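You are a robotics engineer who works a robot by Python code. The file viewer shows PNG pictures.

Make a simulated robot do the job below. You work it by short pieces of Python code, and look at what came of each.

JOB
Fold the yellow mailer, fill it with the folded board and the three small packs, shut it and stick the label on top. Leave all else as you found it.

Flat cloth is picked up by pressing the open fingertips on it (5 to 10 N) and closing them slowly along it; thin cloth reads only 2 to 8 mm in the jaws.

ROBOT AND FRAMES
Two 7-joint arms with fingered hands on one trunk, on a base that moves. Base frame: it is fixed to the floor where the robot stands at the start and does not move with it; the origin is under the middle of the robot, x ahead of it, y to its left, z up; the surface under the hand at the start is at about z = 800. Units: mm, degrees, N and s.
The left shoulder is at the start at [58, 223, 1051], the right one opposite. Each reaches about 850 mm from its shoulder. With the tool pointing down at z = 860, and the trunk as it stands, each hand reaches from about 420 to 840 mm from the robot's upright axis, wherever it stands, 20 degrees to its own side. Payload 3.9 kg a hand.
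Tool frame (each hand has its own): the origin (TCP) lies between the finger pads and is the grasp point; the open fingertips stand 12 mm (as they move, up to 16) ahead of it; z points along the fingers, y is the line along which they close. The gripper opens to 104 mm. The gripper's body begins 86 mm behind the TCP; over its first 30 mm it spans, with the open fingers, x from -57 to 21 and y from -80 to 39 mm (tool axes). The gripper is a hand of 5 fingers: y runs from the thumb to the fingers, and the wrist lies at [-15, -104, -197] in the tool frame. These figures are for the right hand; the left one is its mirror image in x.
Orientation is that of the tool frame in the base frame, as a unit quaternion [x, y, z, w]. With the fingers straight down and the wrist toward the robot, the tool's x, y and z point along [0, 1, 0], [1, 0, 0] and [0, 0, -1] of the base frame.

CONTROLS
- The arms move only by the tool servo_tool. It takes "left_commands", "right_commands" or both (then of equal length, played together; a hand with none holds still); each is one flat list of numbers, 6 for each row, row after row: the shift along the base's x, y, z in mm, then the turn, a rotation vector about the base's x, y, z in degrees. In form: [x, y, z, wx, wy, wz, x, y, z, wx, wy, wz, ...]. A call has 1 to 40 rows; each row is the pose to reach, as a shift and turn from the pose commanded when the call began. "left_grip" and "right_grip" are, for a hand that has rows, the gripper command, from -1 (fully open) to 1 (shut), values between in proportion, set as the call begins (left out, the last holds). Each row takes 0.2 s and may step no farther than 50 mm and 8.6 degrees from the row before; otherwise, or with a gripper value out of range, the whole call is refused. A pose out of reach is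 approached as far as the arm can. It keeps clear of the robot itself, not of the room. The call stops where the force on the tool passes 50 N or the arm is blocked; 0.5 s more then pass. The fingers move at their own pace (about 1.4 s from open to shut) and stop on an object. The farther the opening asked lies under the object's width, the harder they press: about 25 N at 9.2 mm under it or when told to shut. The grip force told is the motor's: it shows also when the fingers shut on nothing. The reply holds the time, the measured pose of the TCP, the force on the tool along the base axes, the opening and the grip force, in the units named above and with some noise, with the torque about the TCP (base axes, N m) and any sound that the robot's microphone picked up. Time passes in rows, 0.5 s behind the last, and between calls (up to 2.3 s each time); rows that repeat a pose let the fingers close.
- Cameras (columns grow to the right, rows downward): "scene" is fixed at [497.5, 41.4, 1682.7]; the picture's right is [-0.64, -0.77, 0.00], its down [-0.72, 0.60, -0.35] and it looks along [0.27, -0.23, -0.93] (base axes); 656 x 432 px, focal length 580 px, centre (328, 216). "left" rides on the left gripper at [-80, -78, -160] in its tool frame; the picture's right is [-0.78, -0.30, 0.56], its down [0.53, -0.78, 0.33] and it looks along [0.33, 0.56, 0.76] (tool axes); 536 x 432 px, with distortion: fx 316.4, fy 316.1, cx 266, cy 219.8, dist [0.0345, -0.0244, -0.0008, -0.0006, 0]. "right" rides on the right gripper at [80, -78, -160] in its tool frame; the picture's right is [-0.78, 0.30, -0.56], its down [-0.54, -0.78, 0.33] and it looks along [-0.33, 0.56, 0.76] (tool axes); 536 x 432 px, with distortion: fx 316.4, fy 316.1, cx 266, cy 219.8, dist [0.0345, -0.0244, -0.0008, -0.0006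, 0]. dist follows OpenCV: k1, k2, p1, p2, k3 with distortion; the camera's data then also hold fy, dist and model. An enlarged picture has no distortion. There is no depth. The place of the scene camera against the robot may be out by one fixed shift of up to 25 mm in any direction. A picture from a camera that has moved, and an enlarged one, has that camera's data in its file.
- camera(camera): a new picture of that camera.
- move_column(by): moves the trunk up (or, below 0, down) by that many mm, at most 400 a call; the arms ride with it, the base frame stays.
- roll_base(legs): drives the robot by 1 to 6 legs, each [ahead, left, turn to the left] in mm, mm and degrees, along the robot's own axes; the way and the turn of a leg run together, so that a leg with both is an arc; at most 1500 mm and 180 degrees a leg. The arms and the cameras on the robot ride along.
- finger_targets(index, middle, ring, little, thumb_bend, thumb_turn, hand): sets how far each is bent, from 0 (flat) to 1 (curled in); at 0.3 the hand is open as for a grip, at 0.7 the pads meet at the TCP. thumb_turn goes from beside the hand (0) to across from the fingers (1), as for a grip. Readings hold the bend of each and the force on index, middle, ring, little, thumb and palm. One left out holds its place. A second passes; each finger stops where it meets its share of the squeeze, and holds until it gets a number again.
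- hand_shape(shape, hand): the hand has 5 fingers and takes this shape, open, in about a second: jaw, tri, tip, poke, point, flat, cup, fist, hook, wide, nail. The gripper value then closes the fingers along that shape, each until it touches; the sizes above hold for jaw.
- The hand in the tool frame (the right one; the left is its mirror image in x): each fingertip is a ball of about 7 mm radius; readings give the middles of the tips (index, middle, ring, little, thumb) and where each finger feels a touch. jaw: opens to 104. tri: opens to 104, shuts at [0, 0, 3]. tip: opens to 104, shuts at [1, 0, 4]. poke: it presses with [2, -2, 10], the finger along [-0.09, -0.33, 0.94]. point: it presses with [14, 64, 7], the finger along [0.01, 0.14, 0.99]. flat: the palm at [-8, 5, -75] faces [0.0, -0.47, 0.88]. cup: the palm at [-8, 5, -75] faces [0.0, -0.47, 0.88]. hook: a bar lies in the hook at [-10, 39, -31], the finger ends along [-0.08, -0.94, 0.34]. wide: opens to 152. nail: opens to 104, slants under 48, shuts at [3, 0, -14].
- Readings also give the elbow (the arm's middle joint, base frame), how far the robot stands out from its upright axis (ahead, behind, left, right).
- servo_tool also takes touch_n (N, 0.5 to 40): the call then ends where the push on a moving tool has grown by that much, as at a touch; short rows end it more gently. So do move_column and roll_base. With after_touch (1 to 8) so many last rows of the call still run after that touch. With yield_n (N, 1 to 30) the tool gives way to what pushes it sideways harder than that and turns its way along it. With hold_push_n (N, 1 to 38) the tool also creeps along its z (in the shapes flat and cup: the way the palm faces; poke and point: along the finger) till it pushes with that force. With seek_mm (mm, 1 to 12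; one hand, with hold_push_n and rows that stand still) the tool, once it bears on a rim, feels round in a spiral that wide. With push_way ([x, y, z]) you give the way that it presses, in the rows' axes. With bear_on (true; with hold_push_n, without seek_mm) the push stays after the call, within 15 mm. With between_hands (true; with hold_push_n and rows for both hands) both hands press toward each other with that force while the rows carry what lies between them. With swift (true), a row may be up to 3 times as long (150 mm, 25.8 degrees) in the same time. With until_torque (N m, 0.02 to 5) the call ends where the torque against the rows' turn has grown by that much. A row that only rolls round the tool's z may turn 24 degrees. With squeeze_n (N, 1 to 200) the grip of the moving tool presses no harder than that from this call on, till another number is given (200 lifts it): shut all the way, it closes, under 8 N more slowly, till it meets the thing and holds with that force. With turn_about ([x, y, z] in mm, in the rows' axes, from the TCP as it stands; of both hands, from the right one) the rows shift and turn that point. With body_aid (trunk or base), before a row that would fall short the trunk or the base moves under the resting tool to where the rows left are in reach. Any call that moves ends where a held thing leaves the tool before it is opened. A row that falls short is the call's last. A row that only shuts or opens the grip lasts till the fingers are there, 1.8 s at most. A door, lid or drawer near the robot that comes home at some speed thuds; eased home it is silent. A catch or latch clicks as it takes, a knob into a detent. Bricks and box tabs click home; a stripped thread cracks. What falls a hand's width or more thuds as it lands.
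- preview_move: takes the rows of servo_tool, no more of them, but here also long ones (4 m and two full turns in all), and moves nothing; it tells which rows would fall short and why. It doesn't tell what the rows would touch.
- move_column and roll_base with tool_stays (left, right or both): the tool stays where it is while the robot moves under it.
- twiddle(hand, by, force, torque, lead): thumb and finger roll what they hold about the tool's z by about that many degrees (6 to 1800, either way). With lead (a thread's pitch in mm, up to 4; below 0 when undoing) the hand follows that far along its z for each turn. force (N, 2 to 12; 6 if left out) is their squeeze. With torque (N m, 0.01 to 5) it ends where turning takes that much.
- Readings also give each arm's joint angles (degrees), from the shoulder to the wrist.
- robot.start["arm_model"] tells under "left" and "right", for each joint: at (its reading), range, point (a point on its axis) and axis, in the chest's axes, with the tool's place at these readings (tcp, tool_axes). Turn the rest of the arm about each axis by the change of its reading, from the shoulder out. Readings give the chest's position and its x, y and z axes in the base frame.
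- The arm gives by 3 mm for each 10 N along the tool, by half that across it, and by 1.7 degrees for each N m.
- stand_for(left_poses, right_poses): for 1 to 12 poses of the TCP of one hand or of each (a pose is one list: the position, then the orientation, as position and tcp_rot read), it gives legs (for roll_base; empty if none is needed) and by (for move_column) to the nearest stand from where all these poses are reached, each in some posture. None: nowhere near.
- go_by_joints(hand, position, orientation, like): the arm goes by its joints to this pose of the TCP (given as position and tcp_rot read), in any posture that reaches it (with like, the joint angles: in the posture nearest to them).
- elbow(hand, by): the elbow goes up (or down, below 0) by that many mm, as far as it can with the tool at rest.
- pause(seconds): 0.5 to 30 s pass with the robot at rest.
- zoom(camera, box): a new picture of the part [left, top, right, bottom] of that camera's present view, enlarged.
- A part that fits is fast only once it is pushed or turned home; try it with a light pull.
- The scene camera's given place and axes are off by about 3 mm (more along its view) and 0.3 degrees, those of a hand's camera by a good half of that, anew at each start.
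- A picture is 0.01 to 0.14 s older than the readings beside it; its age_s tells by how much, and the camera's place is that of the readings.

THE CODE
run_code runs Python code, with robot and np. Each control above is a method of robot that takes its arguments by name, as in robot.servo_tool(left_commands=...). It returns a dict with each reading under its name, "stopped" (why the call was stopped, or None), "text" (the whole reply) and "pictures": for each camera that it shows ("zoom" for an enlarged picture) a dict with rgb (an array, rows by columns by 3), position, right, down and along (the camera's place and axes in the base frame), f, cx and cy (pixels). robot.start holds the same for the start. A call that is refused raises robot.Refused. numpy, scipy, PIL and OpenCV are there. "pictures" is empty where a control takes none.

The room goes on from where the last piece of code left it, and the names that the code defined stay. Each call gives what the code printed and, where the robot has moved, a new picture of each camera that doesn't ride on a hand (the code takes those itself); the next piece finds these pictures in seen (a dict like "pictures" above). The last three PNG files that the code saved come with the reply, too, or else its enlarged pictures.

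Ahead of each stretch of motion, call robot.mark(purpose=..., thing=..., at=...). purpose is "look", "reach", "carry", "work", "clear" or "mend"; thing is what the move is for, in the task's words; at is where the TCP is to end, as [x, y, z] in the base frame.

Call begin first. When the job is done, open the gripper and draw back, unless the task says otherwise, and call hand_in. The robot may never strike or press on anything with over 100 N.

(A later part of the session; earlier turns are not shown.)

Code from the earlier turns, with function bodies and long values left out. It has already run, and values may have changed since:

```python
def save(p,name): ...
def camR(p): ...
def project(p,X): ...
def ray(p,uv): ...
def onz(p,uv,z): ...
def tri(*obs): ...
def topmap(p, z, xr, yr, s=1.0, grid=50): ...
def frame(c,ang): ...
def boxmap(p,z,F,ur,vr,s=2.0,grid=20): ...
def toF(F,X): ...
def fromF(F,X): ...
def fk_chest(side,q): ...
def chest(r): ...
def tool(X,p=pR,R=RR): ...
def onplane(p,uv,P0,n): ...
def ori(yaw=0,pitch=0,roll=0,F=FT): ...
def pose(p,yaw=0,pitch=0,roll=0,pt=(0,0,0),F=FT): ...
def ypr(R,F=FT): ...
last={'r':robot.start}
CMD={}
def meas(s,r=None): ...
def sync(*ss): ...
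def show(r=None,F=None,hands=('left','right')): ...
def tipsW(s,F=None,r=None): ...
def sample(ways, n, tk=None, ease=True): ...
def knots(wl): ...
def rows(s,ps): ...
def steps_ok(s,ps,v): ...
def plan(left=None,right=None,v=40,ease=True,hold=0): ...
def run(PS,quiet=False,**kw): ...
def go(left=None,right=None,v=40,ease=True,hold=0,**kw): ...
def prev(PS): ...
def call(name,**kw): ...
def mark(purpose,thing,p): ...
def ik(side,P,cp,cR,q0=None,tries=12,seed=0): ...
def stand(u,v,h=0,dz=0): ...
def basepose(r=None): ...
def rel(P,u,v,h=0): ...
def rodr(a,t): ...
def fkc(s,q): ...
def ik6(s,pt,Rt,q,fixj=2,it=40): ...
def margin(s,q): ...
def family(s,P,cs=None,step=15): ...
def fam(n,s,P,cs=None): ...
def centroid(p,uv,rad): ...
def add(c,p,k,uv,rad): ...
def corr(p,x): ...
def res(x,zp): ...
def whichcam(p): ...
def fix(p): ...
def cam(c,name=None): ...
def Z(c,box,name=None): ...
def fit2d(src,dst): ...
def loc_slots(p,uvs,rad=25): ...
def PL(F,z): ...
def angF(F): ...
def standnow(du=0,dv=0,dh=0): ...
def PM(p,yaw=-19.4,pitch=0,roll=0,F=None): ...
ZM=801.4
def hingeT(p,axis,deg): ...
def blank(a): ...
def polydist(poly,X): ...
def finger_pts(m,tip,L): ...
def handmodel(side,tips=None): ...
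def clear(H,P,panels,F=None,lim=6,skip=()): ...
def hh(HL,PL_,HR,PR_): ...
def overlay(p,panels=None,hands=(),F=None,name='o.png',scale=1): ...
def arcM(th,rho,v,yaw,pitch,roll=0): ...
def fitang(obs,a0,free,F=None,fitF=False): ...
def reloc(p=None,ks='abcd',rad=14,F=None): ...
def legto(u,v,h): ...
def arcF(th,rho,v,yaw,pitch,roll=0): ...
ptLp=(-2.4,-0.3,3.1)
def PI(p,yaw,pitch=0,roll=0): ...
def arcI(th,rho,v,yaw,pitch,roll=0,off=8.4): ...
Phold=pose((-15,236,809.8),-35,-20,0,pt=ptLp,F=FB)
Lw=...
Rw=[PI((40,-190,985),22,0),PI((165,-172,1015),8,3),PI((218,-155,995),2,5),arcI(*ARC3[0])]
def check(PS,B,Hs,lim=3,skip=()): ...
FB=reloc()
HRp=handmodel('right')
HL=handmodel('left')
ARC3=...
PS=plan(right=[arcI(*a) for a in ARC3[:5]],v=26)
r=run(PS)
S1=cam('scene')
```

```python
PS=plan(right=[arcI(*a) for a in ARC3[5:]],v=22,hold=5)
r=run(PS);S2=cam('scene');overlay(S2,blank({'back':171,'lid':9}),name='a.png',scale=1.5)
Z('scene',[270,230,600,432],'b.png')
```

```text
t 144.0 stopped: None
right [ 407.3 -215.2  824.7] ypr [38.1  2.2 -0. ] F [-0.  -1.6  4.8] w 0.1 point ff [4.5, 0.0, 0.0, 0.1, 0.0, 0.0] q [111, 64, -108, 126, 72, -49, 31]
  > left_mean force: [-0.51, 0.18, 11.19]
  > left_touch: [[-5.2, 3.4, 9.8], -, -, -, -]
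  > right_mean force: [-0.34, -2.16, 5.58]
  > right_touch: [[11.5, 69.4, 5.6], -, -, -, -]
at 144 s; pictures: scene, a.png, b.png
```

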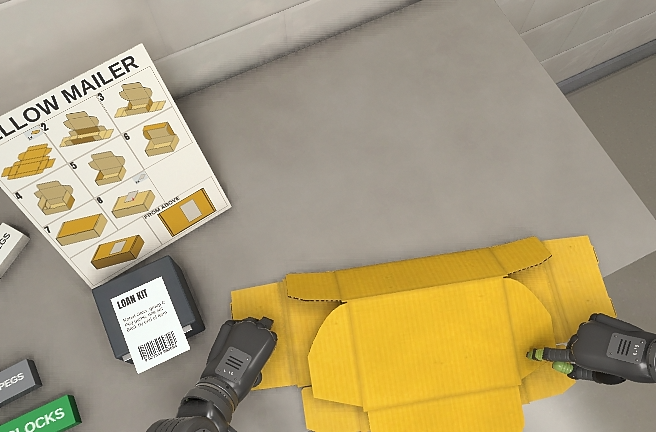

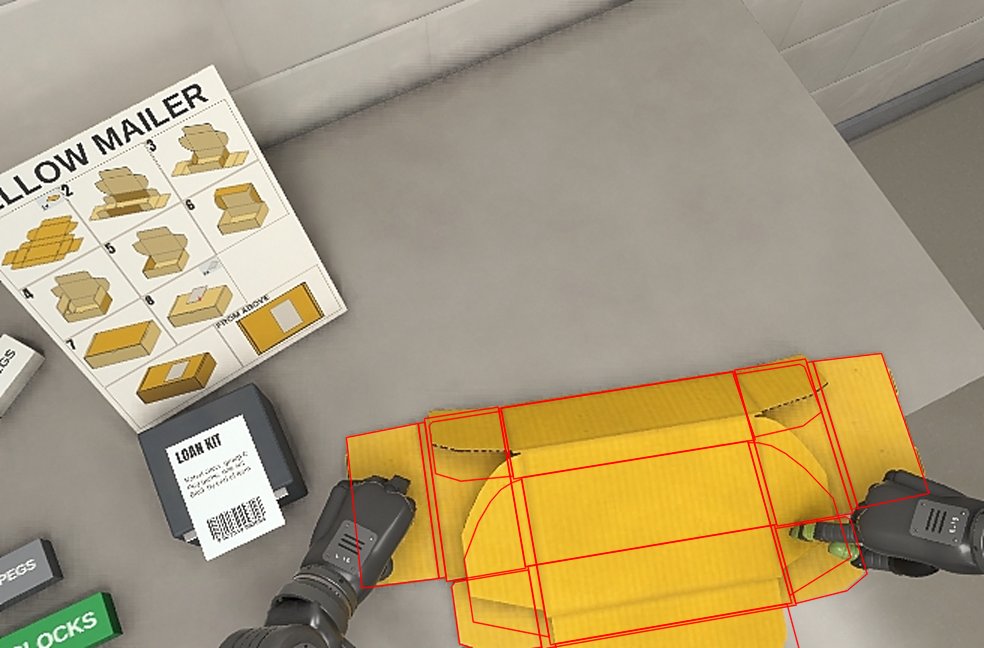

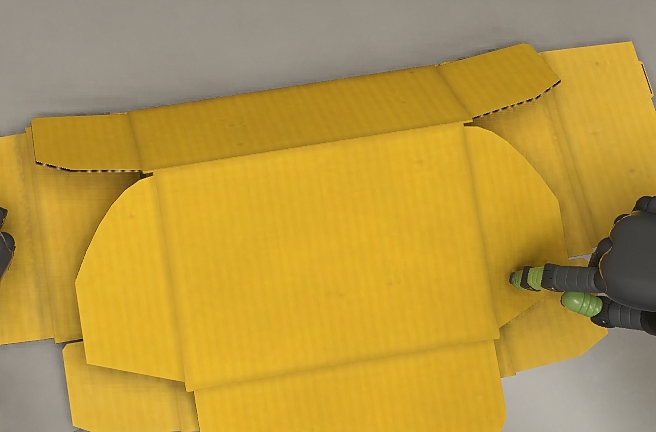

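```python
Zs=Z('scene',[270,230,600,432])
a=fitang([(Zs,('backearL',3),(35,162)),(Zs,('backearR',3),(561,81)),(Zs,('lid',2),(187,391)),(Zs,('lid',1),(499,338)),(Zs,('dustL',2),(86,364)),(Zs,('back',2),(144,172))],{'back':140,'lid':50},['back','lid'])
overlay(Zs,blank(a),name='a.png',scale=1.5);Lc=cam('left');overlay(Lc,blank(a),name='b.png',scale=1.5)
```

```text
{'back': 136.7, 'lid': 57.4} err [6.4 4.7 1.5 3.6 2.8 4.2]
at 144 s; pictures: a.png, b.png
```

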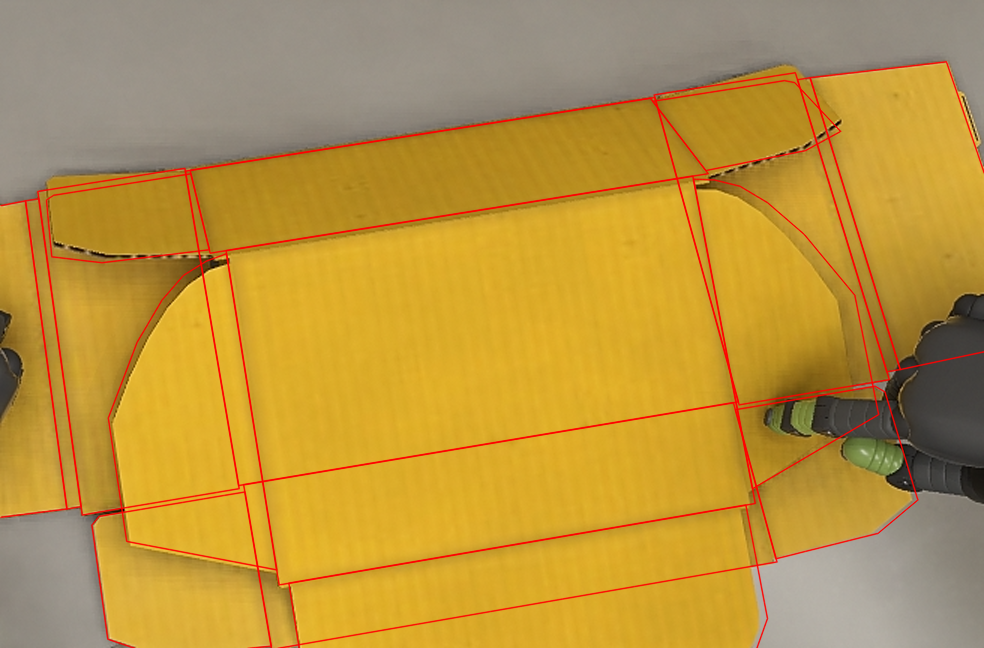

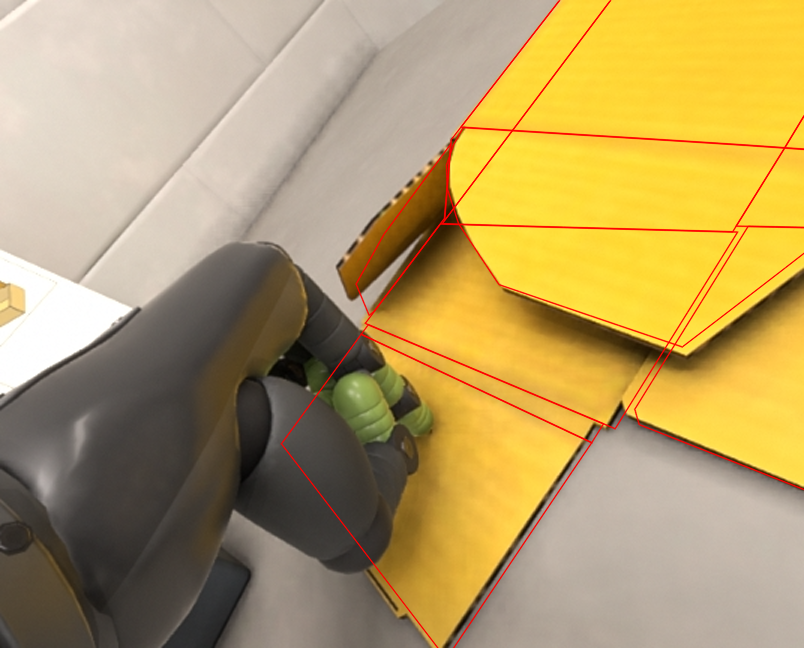

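```python
mark('clear','yellow mailer',arcI(66,196,-156,5,5,0,18))
r=go(right=[arcI(165,180,-140,52,2),arcI(150,184,-142,48,0),arcI(130,190,-144,38,0),arcI(110,194,-146,25,0),arcI(90,196,-150,14,3,0,9),arcI(68,198,-156,8,5,0,18)],v=28)
S1=cam('scene');FB=reloc(S1)
Zs=Z('scene',[265,70,570,290],'a.png')
overlay(Zs,blank({'back':66,'lid':22}),name='b.png',scale=1.5)
```

```text
t 147.8 stopped: None
right [ 635.4 -262.3  985. ] ypr [-8.6  5.2  0. ] F [ 1.  -0.8  0.1] w 96.0 point ff [0.1, 0.0, 0.1, 0.0, 0.1, 0.0] q [121, 33, -102, 68, 85, -73, 45]
  > left_touch: [[-4.8, 4.4, 10.7], -, -, -, -]
centre T [578.7 -59.3] angle to table -16.78 err [0.5 0.6 0.2 0.2]
at 148 s; pictures: scene, a.png, b.png
```

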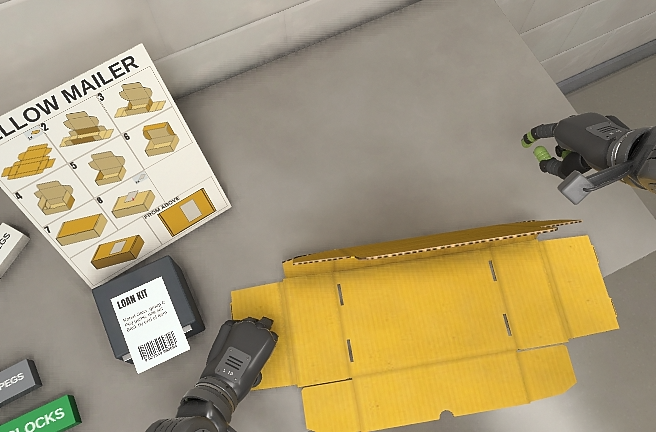

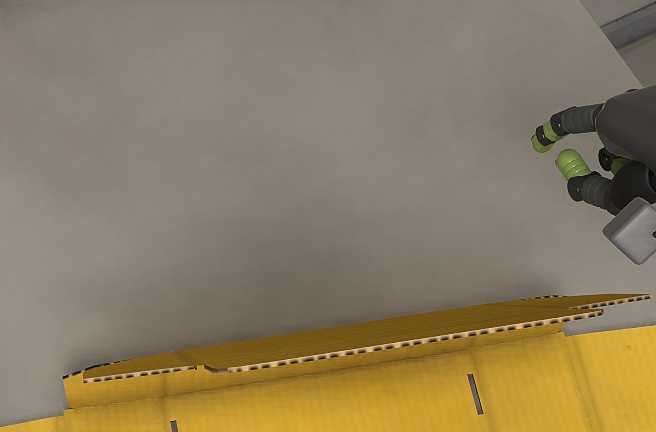

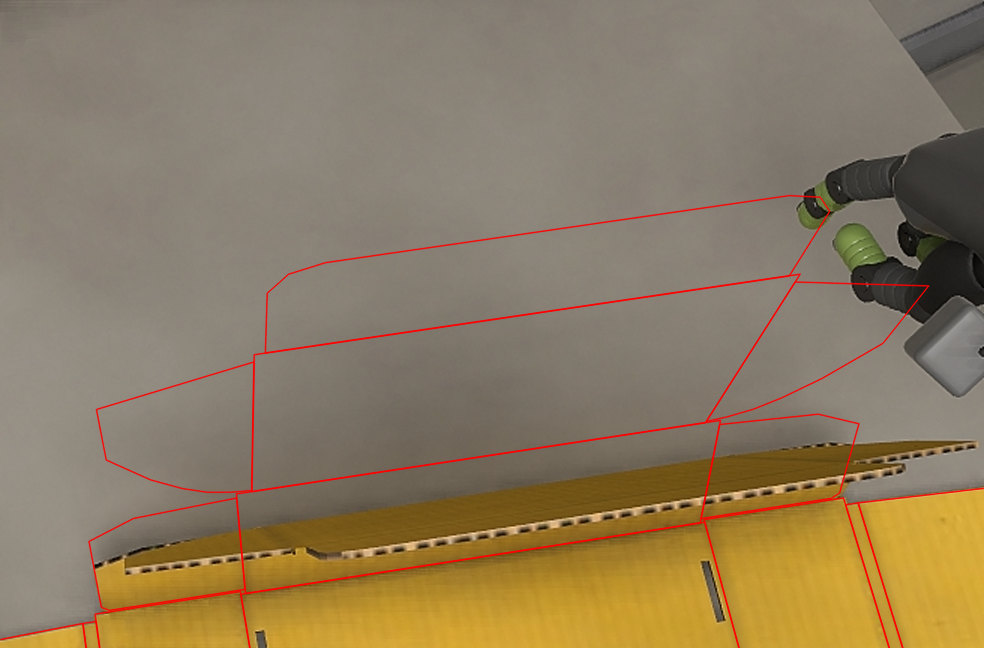

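```python
a=fitang([(Zs,('backearL',3),(63,377)),(Zs,('lid',2),(197,368)),(Zs,('dustL',2),(84,381)),(Zs,('dustR',2),(651,296))],{'back':80,'lid':30},['back','lid','backearL','dustR'])
Lc=cam('left');overlay(Lc,blank(a),name='b.png',scale=1.5);Rc=cam('right');overlay(Rc,blank(a),name='c.png',scale=1.5);overlay(Zs,blank(a),name='a.png',scale=1.5)
```

```text
{'back': 83.2, 'lid': 28.0, 'backearL': -1.9, 'dustR': 1.3} err [1.5 2.9 2.8 0.6]
at 148 s; pictures: b.png, c.png, a.png
```

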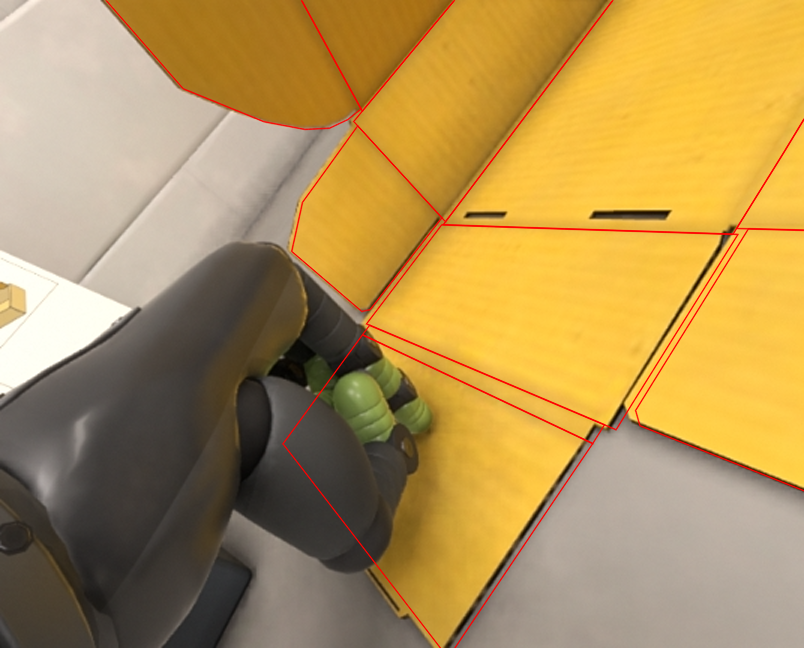

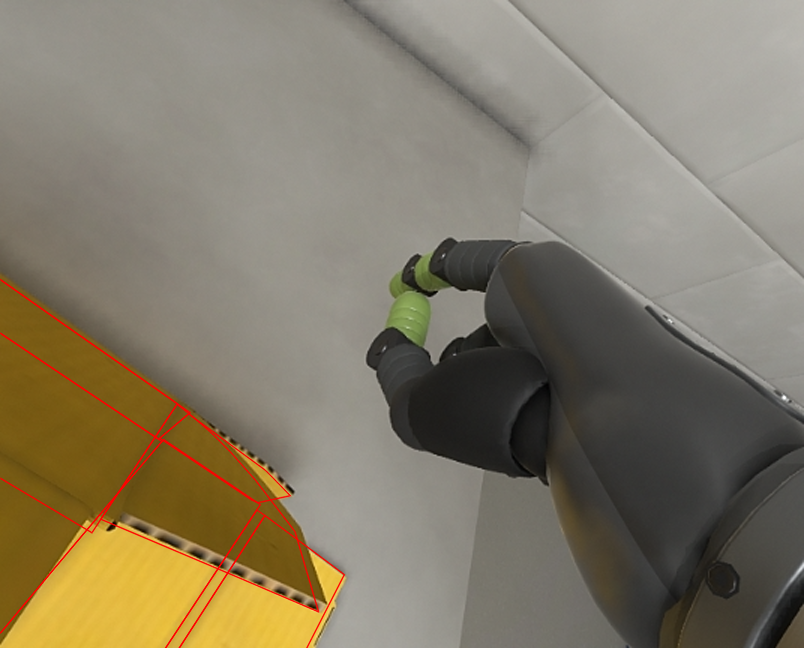

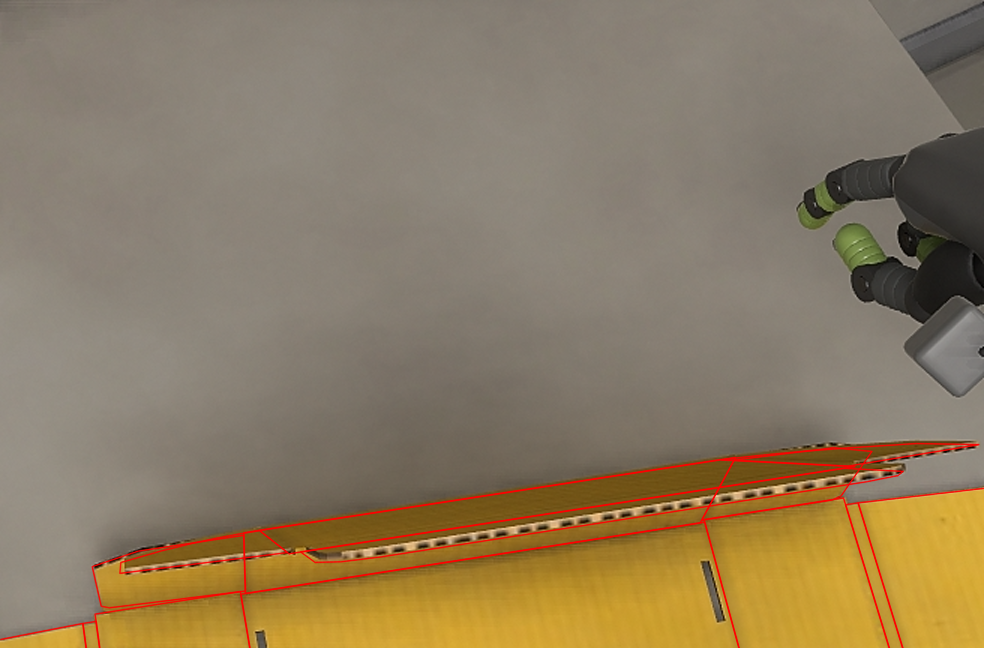

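```python
ST={'back':83,'lid':28}
def arcF(th,rho,v,yaw,pitch,roll=0,off=8.4):
    t=np.radians(th);return PI((-81-rho*np.cos(t)-off*np.sin(t),v,ZM+rho*np.sin(t)-off*np.cos(t)),yaw,pitch,roll)
ARCF=[(0,62,92,22,-50,0,22),(20,62,92,22,-48,0,11),(45,62,92,22,-44,0,8.4),(70,62,92,22,-40,0,8.4),(95,62,92,22,-34,0,8.4),(120,62,92,22,-28,0,8.4),(139,62,92,22,-24,0,8.4)]
for a in ARCF:
    P=arcF(*a);B=blank({**ST,'front':a[0]});f=family('right',P,step=30)
    print(a[0],max(f),clear(HRp,P,B),clear(HL,CMD['left'],B,lim=12,skip=('index3','index2')),hh(HL,CMD['left'],HRp,P))
Rw=[PI((140,-222,978),14,2),PI((10,-232,945),25,-10),PI((-150,-130,870),28,-30),PI((-195,30,800),24,-46),PI((-178,80,779),22,-50),arcF(*ARCF[0])]
PS=plan(right=Rw,v=42);check(PS,blank(ST),{'left':HL,'right':HRp});pr=prev(PS)
pr=prev({'right':PS['right']+[arcF(*a) for a in ARCF]})
```

```text
0 (31, [31, 8, -75, 102, -61, -74, 80], [144, -276, 749]) {'index2-front': -3, 'index3-front': -1} {} (180, 'index3', 'index3')
20 (31, [34, 8, -75, 108, -54, -78, 73], [162, -274, 757]) {'index2-front': -8, 'index3-front': -7} {} (171, 'cam', 'index2')
45 (30, [41, 8, -75, 112, -43, -85, 69], [197, -274, 777]) {'index2-front': -3, 'index3-front': -3} {} (158, 'cam', 'index2')
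70 (25, [50, 9, -75, 114, -31, -90, 68], [235, -279, 806]) {'index2-front': 3, 'index3-front': 0} {} (148, 'palm', 'index3')
95 (22, [59, 10, -75, 113, -16, -93, 71], [272, -289, 846]) {'index3-front': 0} {} (136, 'palm', 'index3')
120 (27, [97, 12, -105, 110, 17, -88, 104], [343, -298, 1030]) {'index3-front': 0} {} (125, 'index1', 'index3')
139 (32, [98, 13, -105, 106, 22, -83, 102], [343, -303, 1038]) {'index3-front': 0} {} (119, 'index1', 'index3')
24 {'right': {'index2-front': -3, 'index3-front': -1}} (180, 'index3', 'index3')
25 rows: right hand would fall short: row 12, 13, 14, 15, 16, 17, 18, 19, 20, 21, 22, 23, 24, 25 (row 12: joint 4 at its end (1 is at the shoulder); short by 40.0 mm and 4.0 degrees; another posture of the arm reaches the last pose; with body_aid the robot looks for a place from which the rows are in reach)
right fingertips at the last pose, as now bent (base frame): [[471.0, -45.0, 780.0], [380.0, -55.0, 764.0], [372.0, -69.0, 765.0], [367.0, -80.0, 768.0], [432.0, -34.0, 773.0]]
32 rows: right hand would fall short: row 12, 13, 14, 15, 16, 17, 18, 19, 20, 21, 22, 23, 24, 25 (row 12: joint 4 at its end (1 is at the shoulder); short by 40.0 mm and 4.0 degrees; another posture of the arm reaches the last pose; with body_aid the robot looks for a place from which the rows are in reach)
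right fingertips at the last pose, as now bent (base frame): [[560.0, -97.0, 849.0], [471.0, -108.0, 874.0], [464.0, -122.0, 877.0], [460.0, -133.0, 881.0], [522.0, -87.0, 861.0]]
at 148 s; pictures: scene
```

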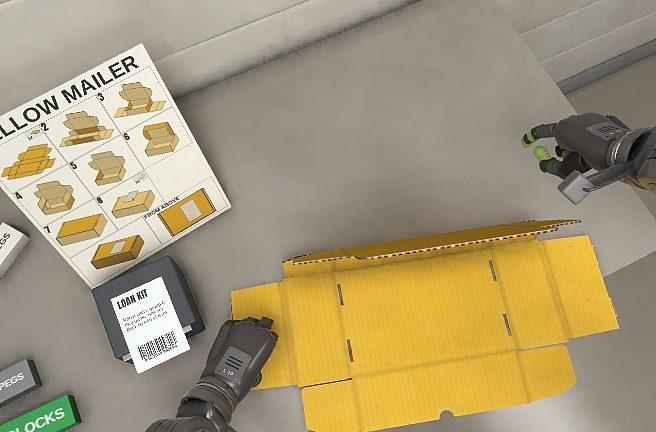

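```python
ARCF=[(0,62,92,22,-48,0,26),(20,62,92,22,-47,0,19),(45,62,92,22,-44,0,12),(70,62,92,22,-40,0,8.4),(95,62,92,22,-34,0,8.4),(120,62,92,22,-28,0,8.4),(139,62,92,22,-24,0,8.4)]
Rw=[PI((140,-222,978),12,5),PI((20,-228,945),16,8),PI((-70,-100,890),18,0),PI((-160,45,845),20,-18),PI((-192,88,795),22,-38),PI((-174,92,774),22,-47),arcF(*ARCF[0])]
PS=plan(right=Rw,v=42);nb=check(PS,blank(ST),{'left':HL,'right':HRp});pr=prev(PS)
pr2=prev({'right':PS['right']+[arcF(*a) for a in ARCF]})
if 'every row is in reach' in pr['text'] and nb==0:
    mark('reach','yellow mailer',arcF(*ARCF[0]))
    r=run(PS);print(tipsW('right',FB)[0],r['right_elbow']);Rc=cam('right');overlay(Rc,blank(ST),name='a.png',scale=1.5)
```

```text
25 {'right': {'index2-front': 0, 'index3-front': 3}} (181, 'index3', 'index3')
26 rows: every row is in reach
right fingertips at the last pose, as now bent (base frame): [[471.0, -45.0, 776.0], [379.0, -55.0, 763.0], [371.0, -69.0, 764.0], [367.0, -80.0, 767.0], [431.0, -34.0, 771.0]]
33 rows: every row is in reach
right fingertips at the last pose, as now bent (base frame): [[560.0, -97.0, 849.0], [471.0, -108.0, 874.0], [464.0, -122.0, 877.0], [460.0, -133.0, 881.0], [522.0, -87.0, 861.0]]
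at 148 s; pictures: scene
```

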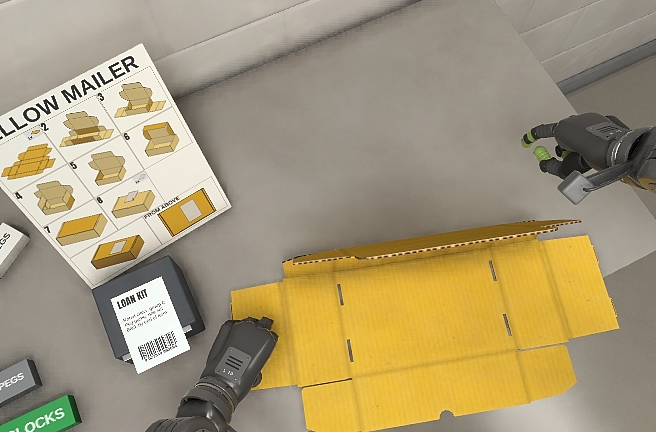

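```python
mark('reach','yellow mailer',arcF(*ARCF[0]))
r=run(PS);print(tipsW('right',FB)[0],r['right_elbow'])
mark('work','yellow mailer',arcF(*ARCF[-1]))
r=go(right=[arcF(*a) for a in ARCF[1:3]],v=14)
S1=cam('scene');Rc=cam('right');overlay(Rc,blank({**ST,'front':45}),name='a.png',scale=1.5);overlay(S1,blank({**ST,'front':45}),name='b.png',scale=1.5)
```

```text
t 154.4 stopped: None
right [427.7  50.4 729.4] ypr [  4.6 -47.9   0.5] F [ 0.2 -1.1 -0.4] w 96.0 point ff [0.0, 0.0, 0.0, 0.0, 0.0, 0.0] q [80, -1, -125, 103, -15, -108, 120]
  > left_touch: [[-7.1, -7.1, 6.9], -, -, -, -]
[-142.4   89.1  775.9] [260.9, -303.8, 925.1]
t 156.2 stopped: None
right [433.9  50.2 795.8] ypr [  5.1 -44.    0. ] F [-2.5  0.4 -2.1] w 0.0 point ff [2.7, 0.0, 0.0, 0.0, 0.1, 0.1] q [76, 7, -107, 112, -17, -105, 101]
  > left_touch: [[-5.5, -4.0, 7.5], -, -, -, -]
  > right_touch: [[12.3, 59.7, -40.5], -, -, -, -]
at 156 s; pictures: scene, a.png, b.png
```

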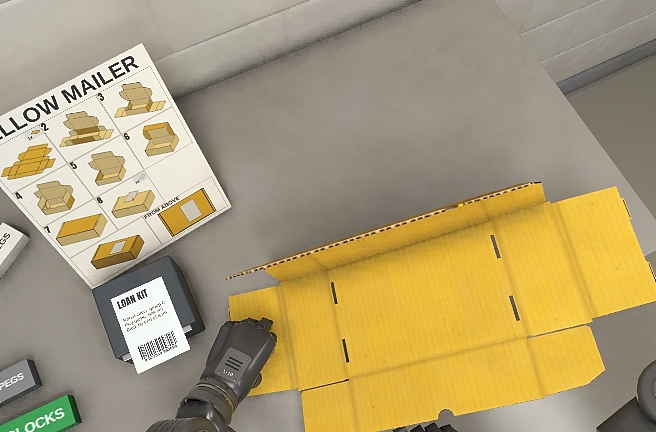

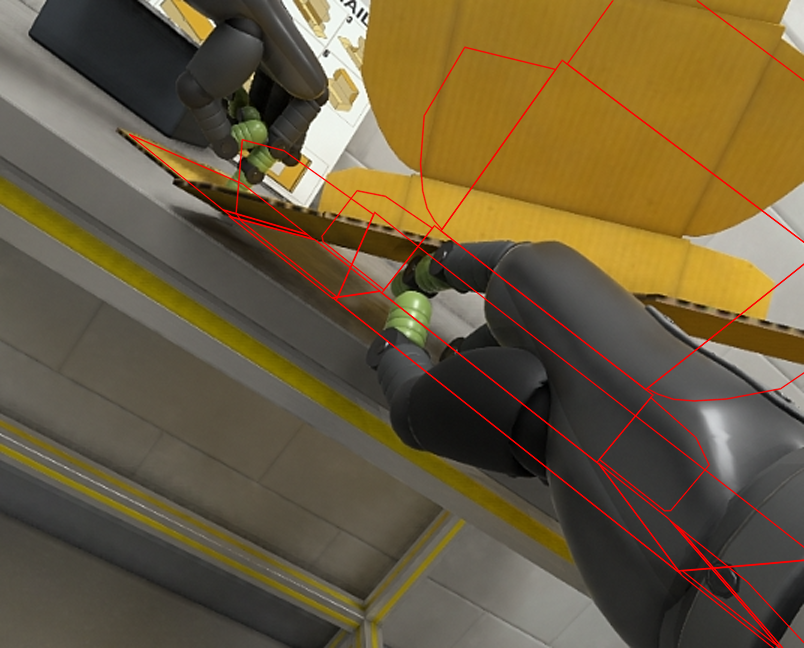

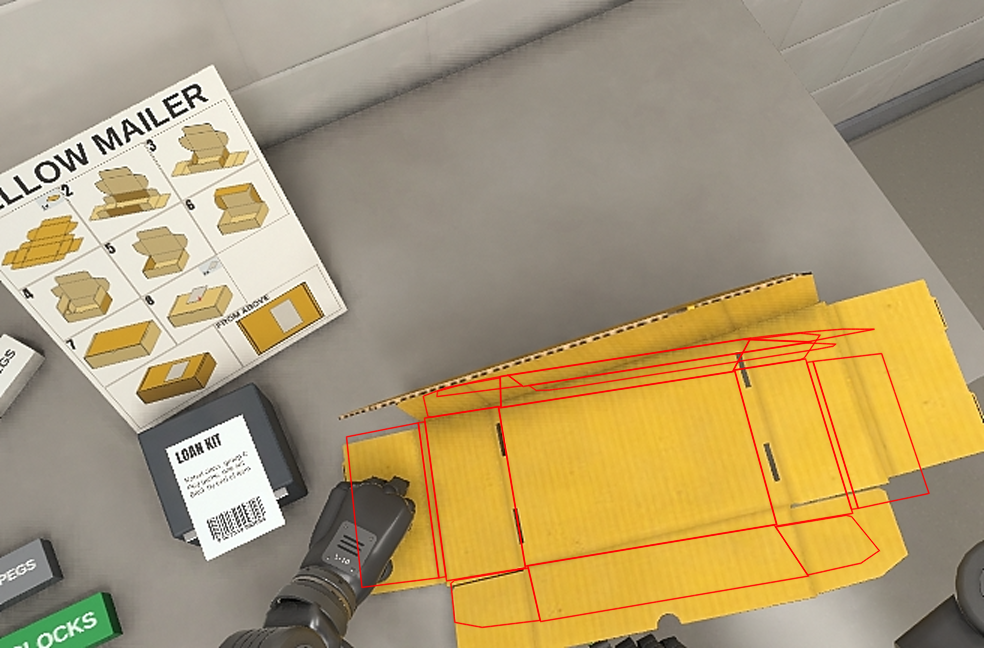

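```python
mark('mend','yellow mailer',arcF(*ARCF[0]))
r=go(right=[arcF(*ARCF[1]),arcF(0,64,92,22,-48,0,30)],v=14)
S1=cam('scene');FB=reloc(S1);overlay(S1,blank(ST),name='b.png',scale=1.5)
Phold=pose((10,55,809.8),-62,-12,0,pt=ptLp,F=FB);fam('hold','left',Phold)
print(clear(HL,Phold,blank({**ST,'front':138}),lim=12,skip=('index3','index2')))
for a in ARCF:
    a=(a[0],a[1],60)+a[3:];print(a[0],hh(HL,Phold,HRp,arcF(*a)),max(family('right',arcF(*a),step=30)))
```

```text
t 158.1 stopped: None
right [424.9  53.  725.9] ypr [  5.2 -47.8  -0.3] F [-0.2 -0.   0.2] w 95.7 point ff [0.1, 0.0, 0.0, 0.0, 0.1, 0.1] q [58, 8, -104, 102, -38, -97, 98]
  > left_touch: [[-3.4, 7.3, 10.7], -, -, -, -]
centre T [584.6 -63.3] angle to table -16.33 err [0.5 0.5 0.4 0.5]
hold left q3 ok: [-120, -105, -90, -75, -60, -45, -30, -15, 0] best (39, [87, 16, -75, 50, 113, -60, -58], [329, 272, 985])
{'thenar-front': 10, 'thumb-front': 12}
0 (143, 'index3', 'index3') (35, [31, 15, -75, 109, -57, -74, 79], [143, -314, 753])
20 (131, 'thenar', 'index3') (30, [34, 14, -75, 114, -52, -78, 74], [156, -312, 758])
45 (101, 'cam', 'index2') (25, [41, 14, -75, 119, -42, -85, 69], [192, -312, 778])
70 (76, 'thenar', 'index3') (24, [50, 16, -75, 120, -29, -90, 69], [233, -318, 811])
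95 (51, 'thenar', 'index3') (23, [60, 17, -75, 119, -14, -92, 72], [268, -327, 851])
120 (31, 'thenar', 'index3') (28, [97, 19, -105, 116, 15, -87, 103], [335, -336, 1028])
139 (19, 'thenar', 'index2') (32, [98, 20, -105, 112, 21, -82, 101], [334, -340, 1037])
at 158 s; pictures: scene, b.png
```

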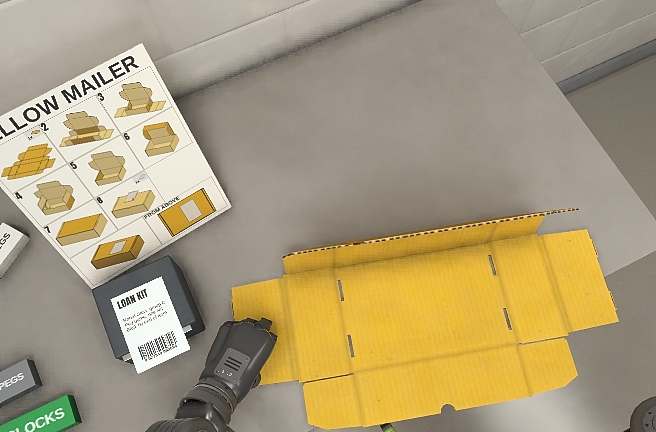

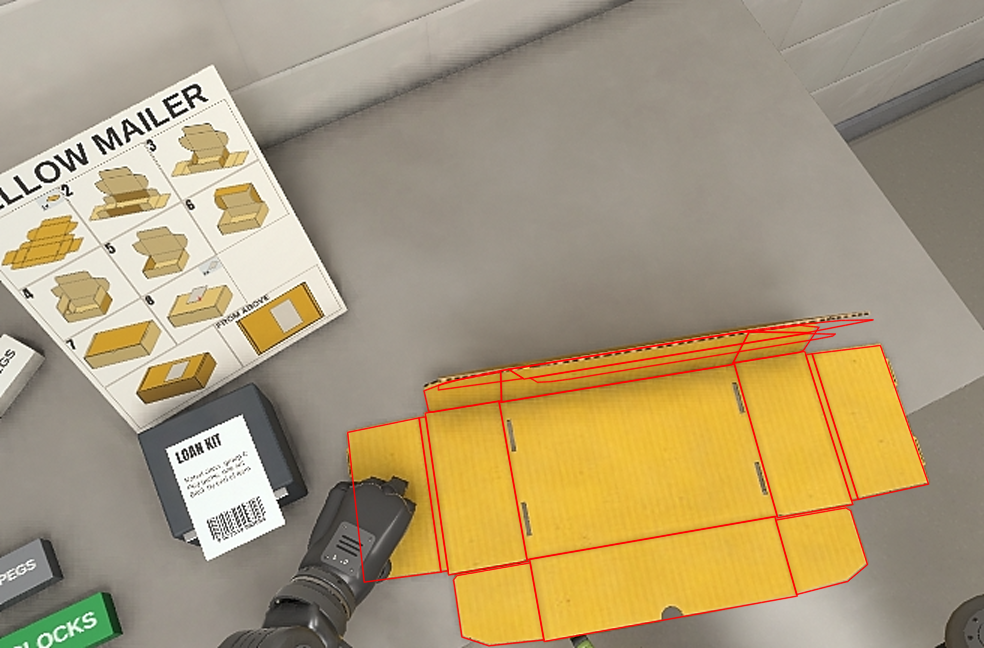

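```python
ST={'back':81,'lid':26}
def PLp(p,yaw,pitch,roll=0): return pose(p,yaw,pitch,roll,pt=ptLp,F=FB)
ARCF=[(a[0],63,30)+a[3:] for a in ARCF]
Phold=PLp((10,48,809),-62,-12)
sync('left');c0=tipsW('left',FB)[0]
Lw=[PLp(c0+[0,-6,16],-36,-19),PLp((0,130,832),-50,-15),PLp((9,56,826),-61,-12),PLp((10,48,814),-62,-12)]
PS=plan(left=Lw,right=[arcF(0,63,30,22,-48,0,30)],v=36);check(PS,blank(ST),{'left':HL,'right':HRp},skip=('index3',));prev(PS)
mark('reach','yellow mailer',Phold)
run(PS,quiet=True)
r=go(left=[Phold],v=4,hold=5,hold_push_n=17,bear_on=True)
print(tipsW('left',FB)[0])
mark('work','yellow mailer',arcF(*ARCF[-1]))
r=go(right=[arcF(*a) for a in ARCF[0:4]],v=16)
S1=cam('scene');Rc=cam('right');overlay(Rc,blank({**ST,'front':70}),name='a.png',scale=1.5);overlay(S1,blank({**ST,'front':70}),name='b.png',scale=1.5)
```

```text
9 rows: every row is in reach
left fingertips at the last pose, as now bent (base frame): [[586.0, -175.0, 803.0], [597.0, -155.0, 852.0], [613.0, -151.0, 860.0], [626.0, -148.0, 866.0], [582.0, -157.0, 847.0]]
right fingertips at the last pose, as now bent (base frame): [[443.0, -104.0, 772.0], [351.0, -114.0, 759.0], [343.0, -128.0, 760.0], [338.0, -140.0, 763.0], [403.0, -94.0, 767.0]]
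t 162.4 stopped: None
left [610.  -21.  811.5] ypr [-78.3 -12.1   0.1] F [ 0.9  3.1 16. ] w 0.4 poke ff [16.3, 0.0, 0.1, 0.0, 0.0, 0.0] q [80, 13, -56, 51, 94, -67, -54]
  > left_mean force: [1.2, 2.17, 18.94]
  > left_touch: [[-5.2, 1.4, 9.7], -, -, -, -]
  > right_mean force: [-0.35, -0.05, -0.09]
[  9.6  47.9 808.6]
t 164.6 stopped: None
right [439.2 -21.1 818.9] ypr [  5.9 -39.8  -0.2] F [-3.2  0.  -4.4] w 95.7 point ff [4.6, 0.1, 0.1, 0.0, 0.1, 0.1] q [68, 22, -92, 125, -19, -98, 86]
  > left_touch: [[-3.4, 6.8, 12.2], -, -, -, -]
  > right_touch: [[10.6, 67.5, 5.0], -, -, -, -]
at 165 s; pictures: scene, a.png, b.png
```

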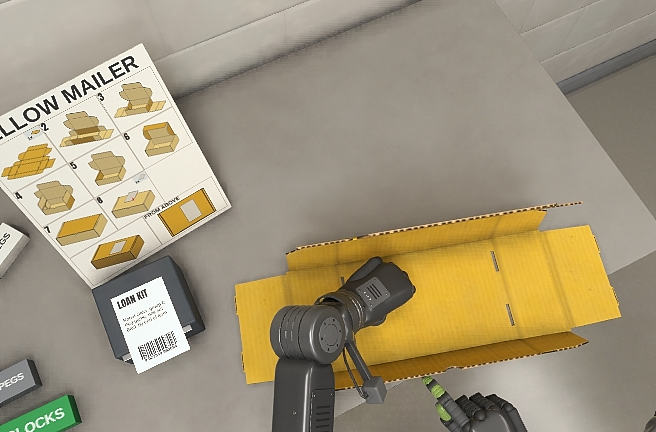

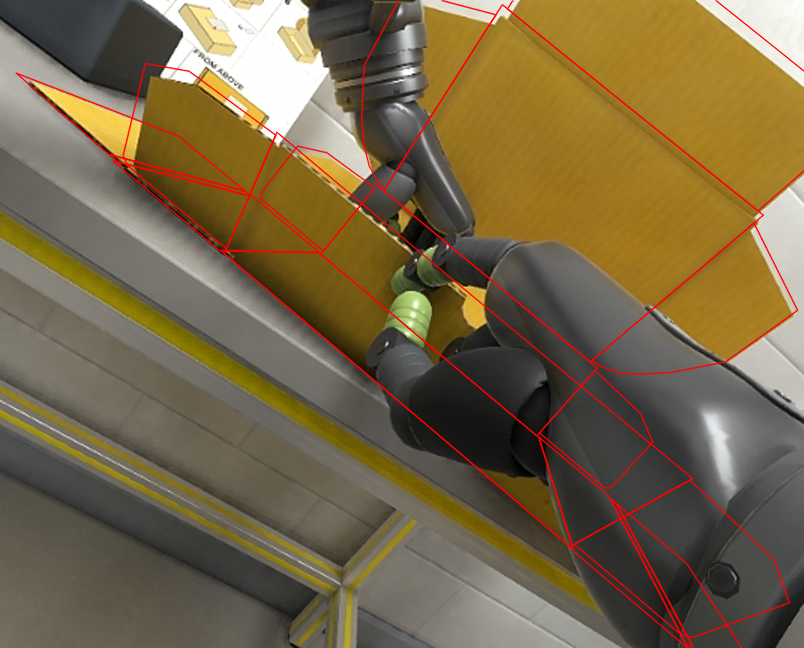

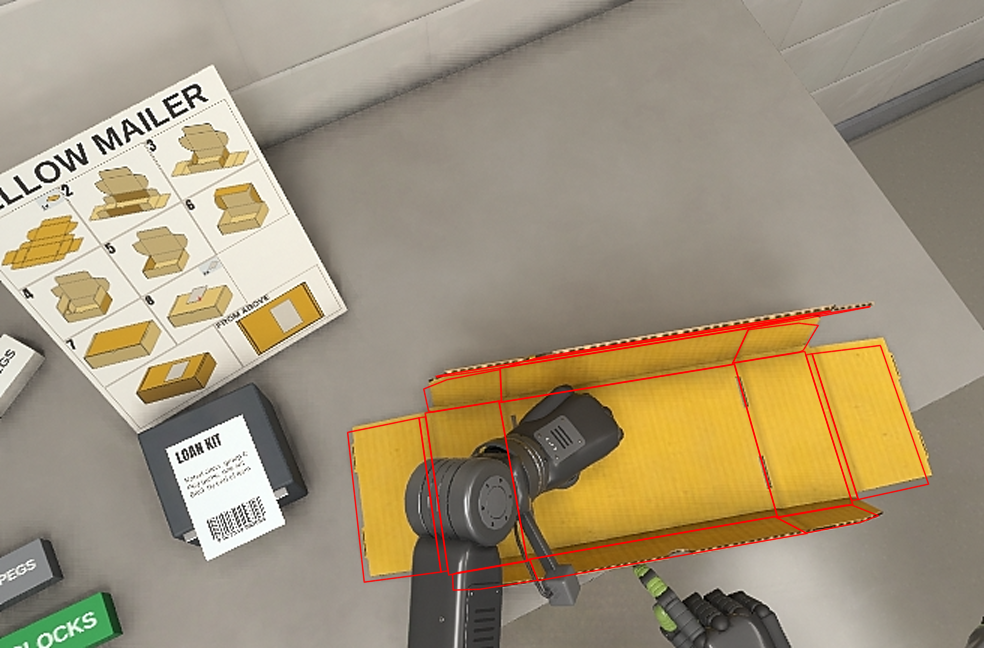

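```python
FB=reloc(S1,'cd',10)
r=go(right=[arcF(*a) for a in ARCF[4:6]]+[arcF(141,62,30,22,-24)],v=14,hold=3)
S1=cam('scene');Rc=cam('right');Lc=cam('left');B=blank({**ST,'front':135})
overlay(Rc,B,name='a.png',scale=1.5);overlay(S1,B,name='b.png',scale=1.5);overlay(Lc,B,name='c.png',scale=1.5)
```

```text
centre T [585.3 -69.5] angle to table -16.08 err [0.2 0.2]
t 167.6 stopped: None
right [500.6 -48.5 828.6] ypr [  6.1 -25.3   0.2] F [-5.7  0.9  6. ] w 0.0 point ff [8.4, 0.0, 0.0, 0.1, 0.1, 0.0] q [74, 27, -80, 118, 8, -86, 78]
  > left_mean force: [7.93, -3.38, 16.7]
  > left_touch: [[-5.3, 5.3, 10.0], -, -, -, [-10.1, -46.6, -57.7]]
  > right_mean force: [-4.79, 2.98, 6.08]
  > right_touch: [[11.3, 71.2, 3.8], -, -, -, -]
at 168 s; pictures: scene, a.png, b.png, c.png
```

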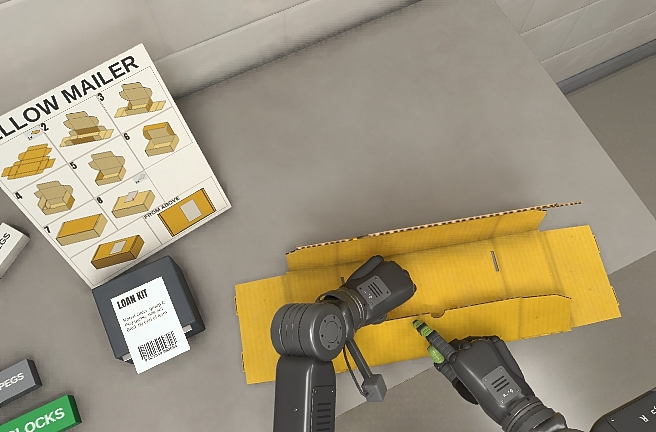

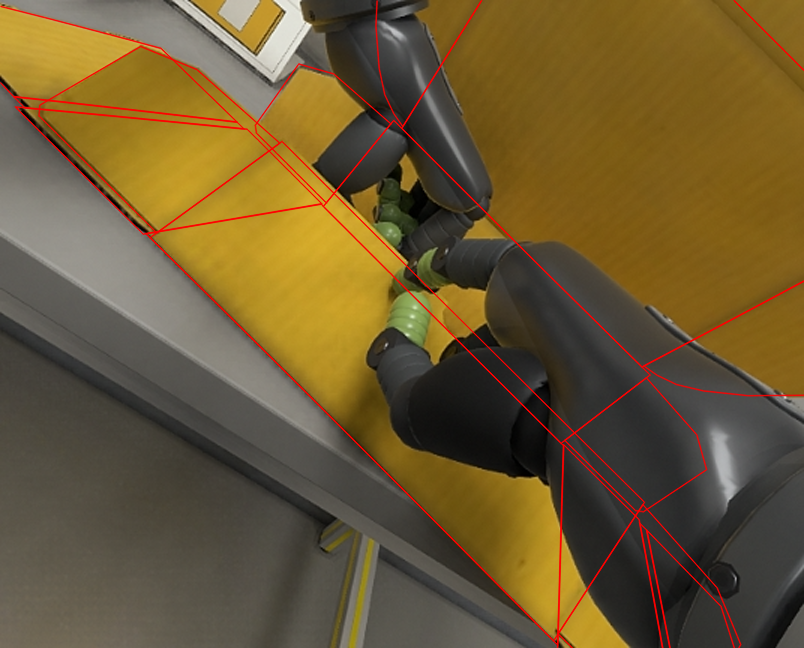

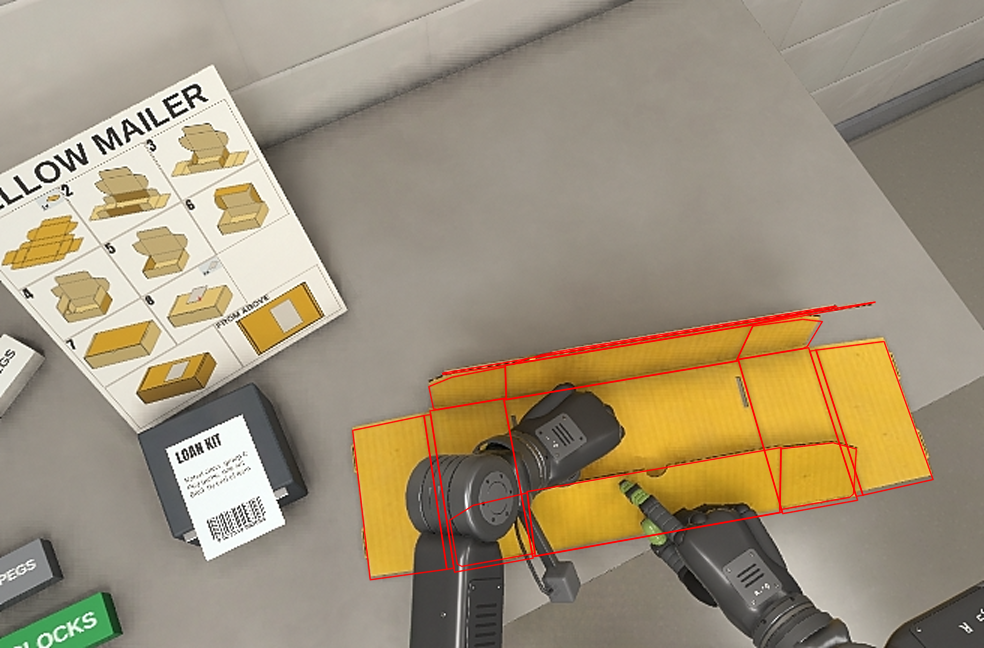

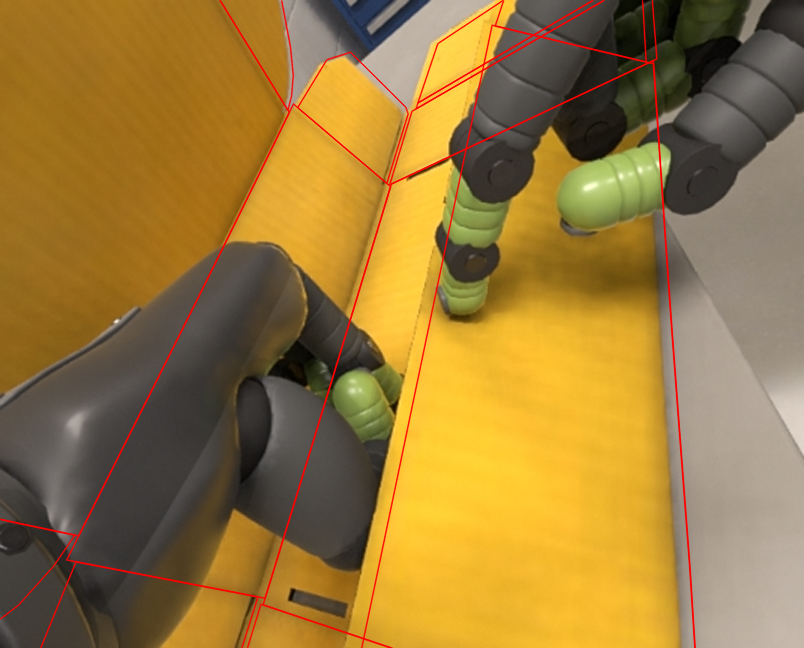

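```python
mark('clear','yellow mailer',arcF(58,66,10,25,-32,0,14))
r=go(right=[arcF(120,63,30,22,-27),arcF(95,63,30,22,-31),arcF(72,64,26,23,-32),arcF(55,66,15,25,-32,0,14)],v=20)
S1=cam('scene');FB=reloc(S1,'cd',10)
Rc=cam('right');Lc=cam('left');B=blank({**ST,'front':78})
overlay(Rc,B,name='a.png',scale=1.5);overlay(S1,B,name='b.png',scale=1.5);overlay(Lc,B,name='c.png',scale=1.5)
```

```text
t 170.0 stopped: None
right [413.5 -41.  814.1] ypr [  8.8 -32.    0.2] F [ 0.4 -0.9  0.5] w 0.0 point ff [0.0, 0.0, 0.0, 0.0, 0.0, 0.0] q [69, 27, -90, 133, -9, -97, 85]
  > left_touch: [[-4.8, 4.1, 10.0], -, -, -, -]
centre T [587.5 -70.2] angle to table -16.03 err [0.3 0.3]
at 170 s; pictures: scene, a.png, b.png, c.png
```

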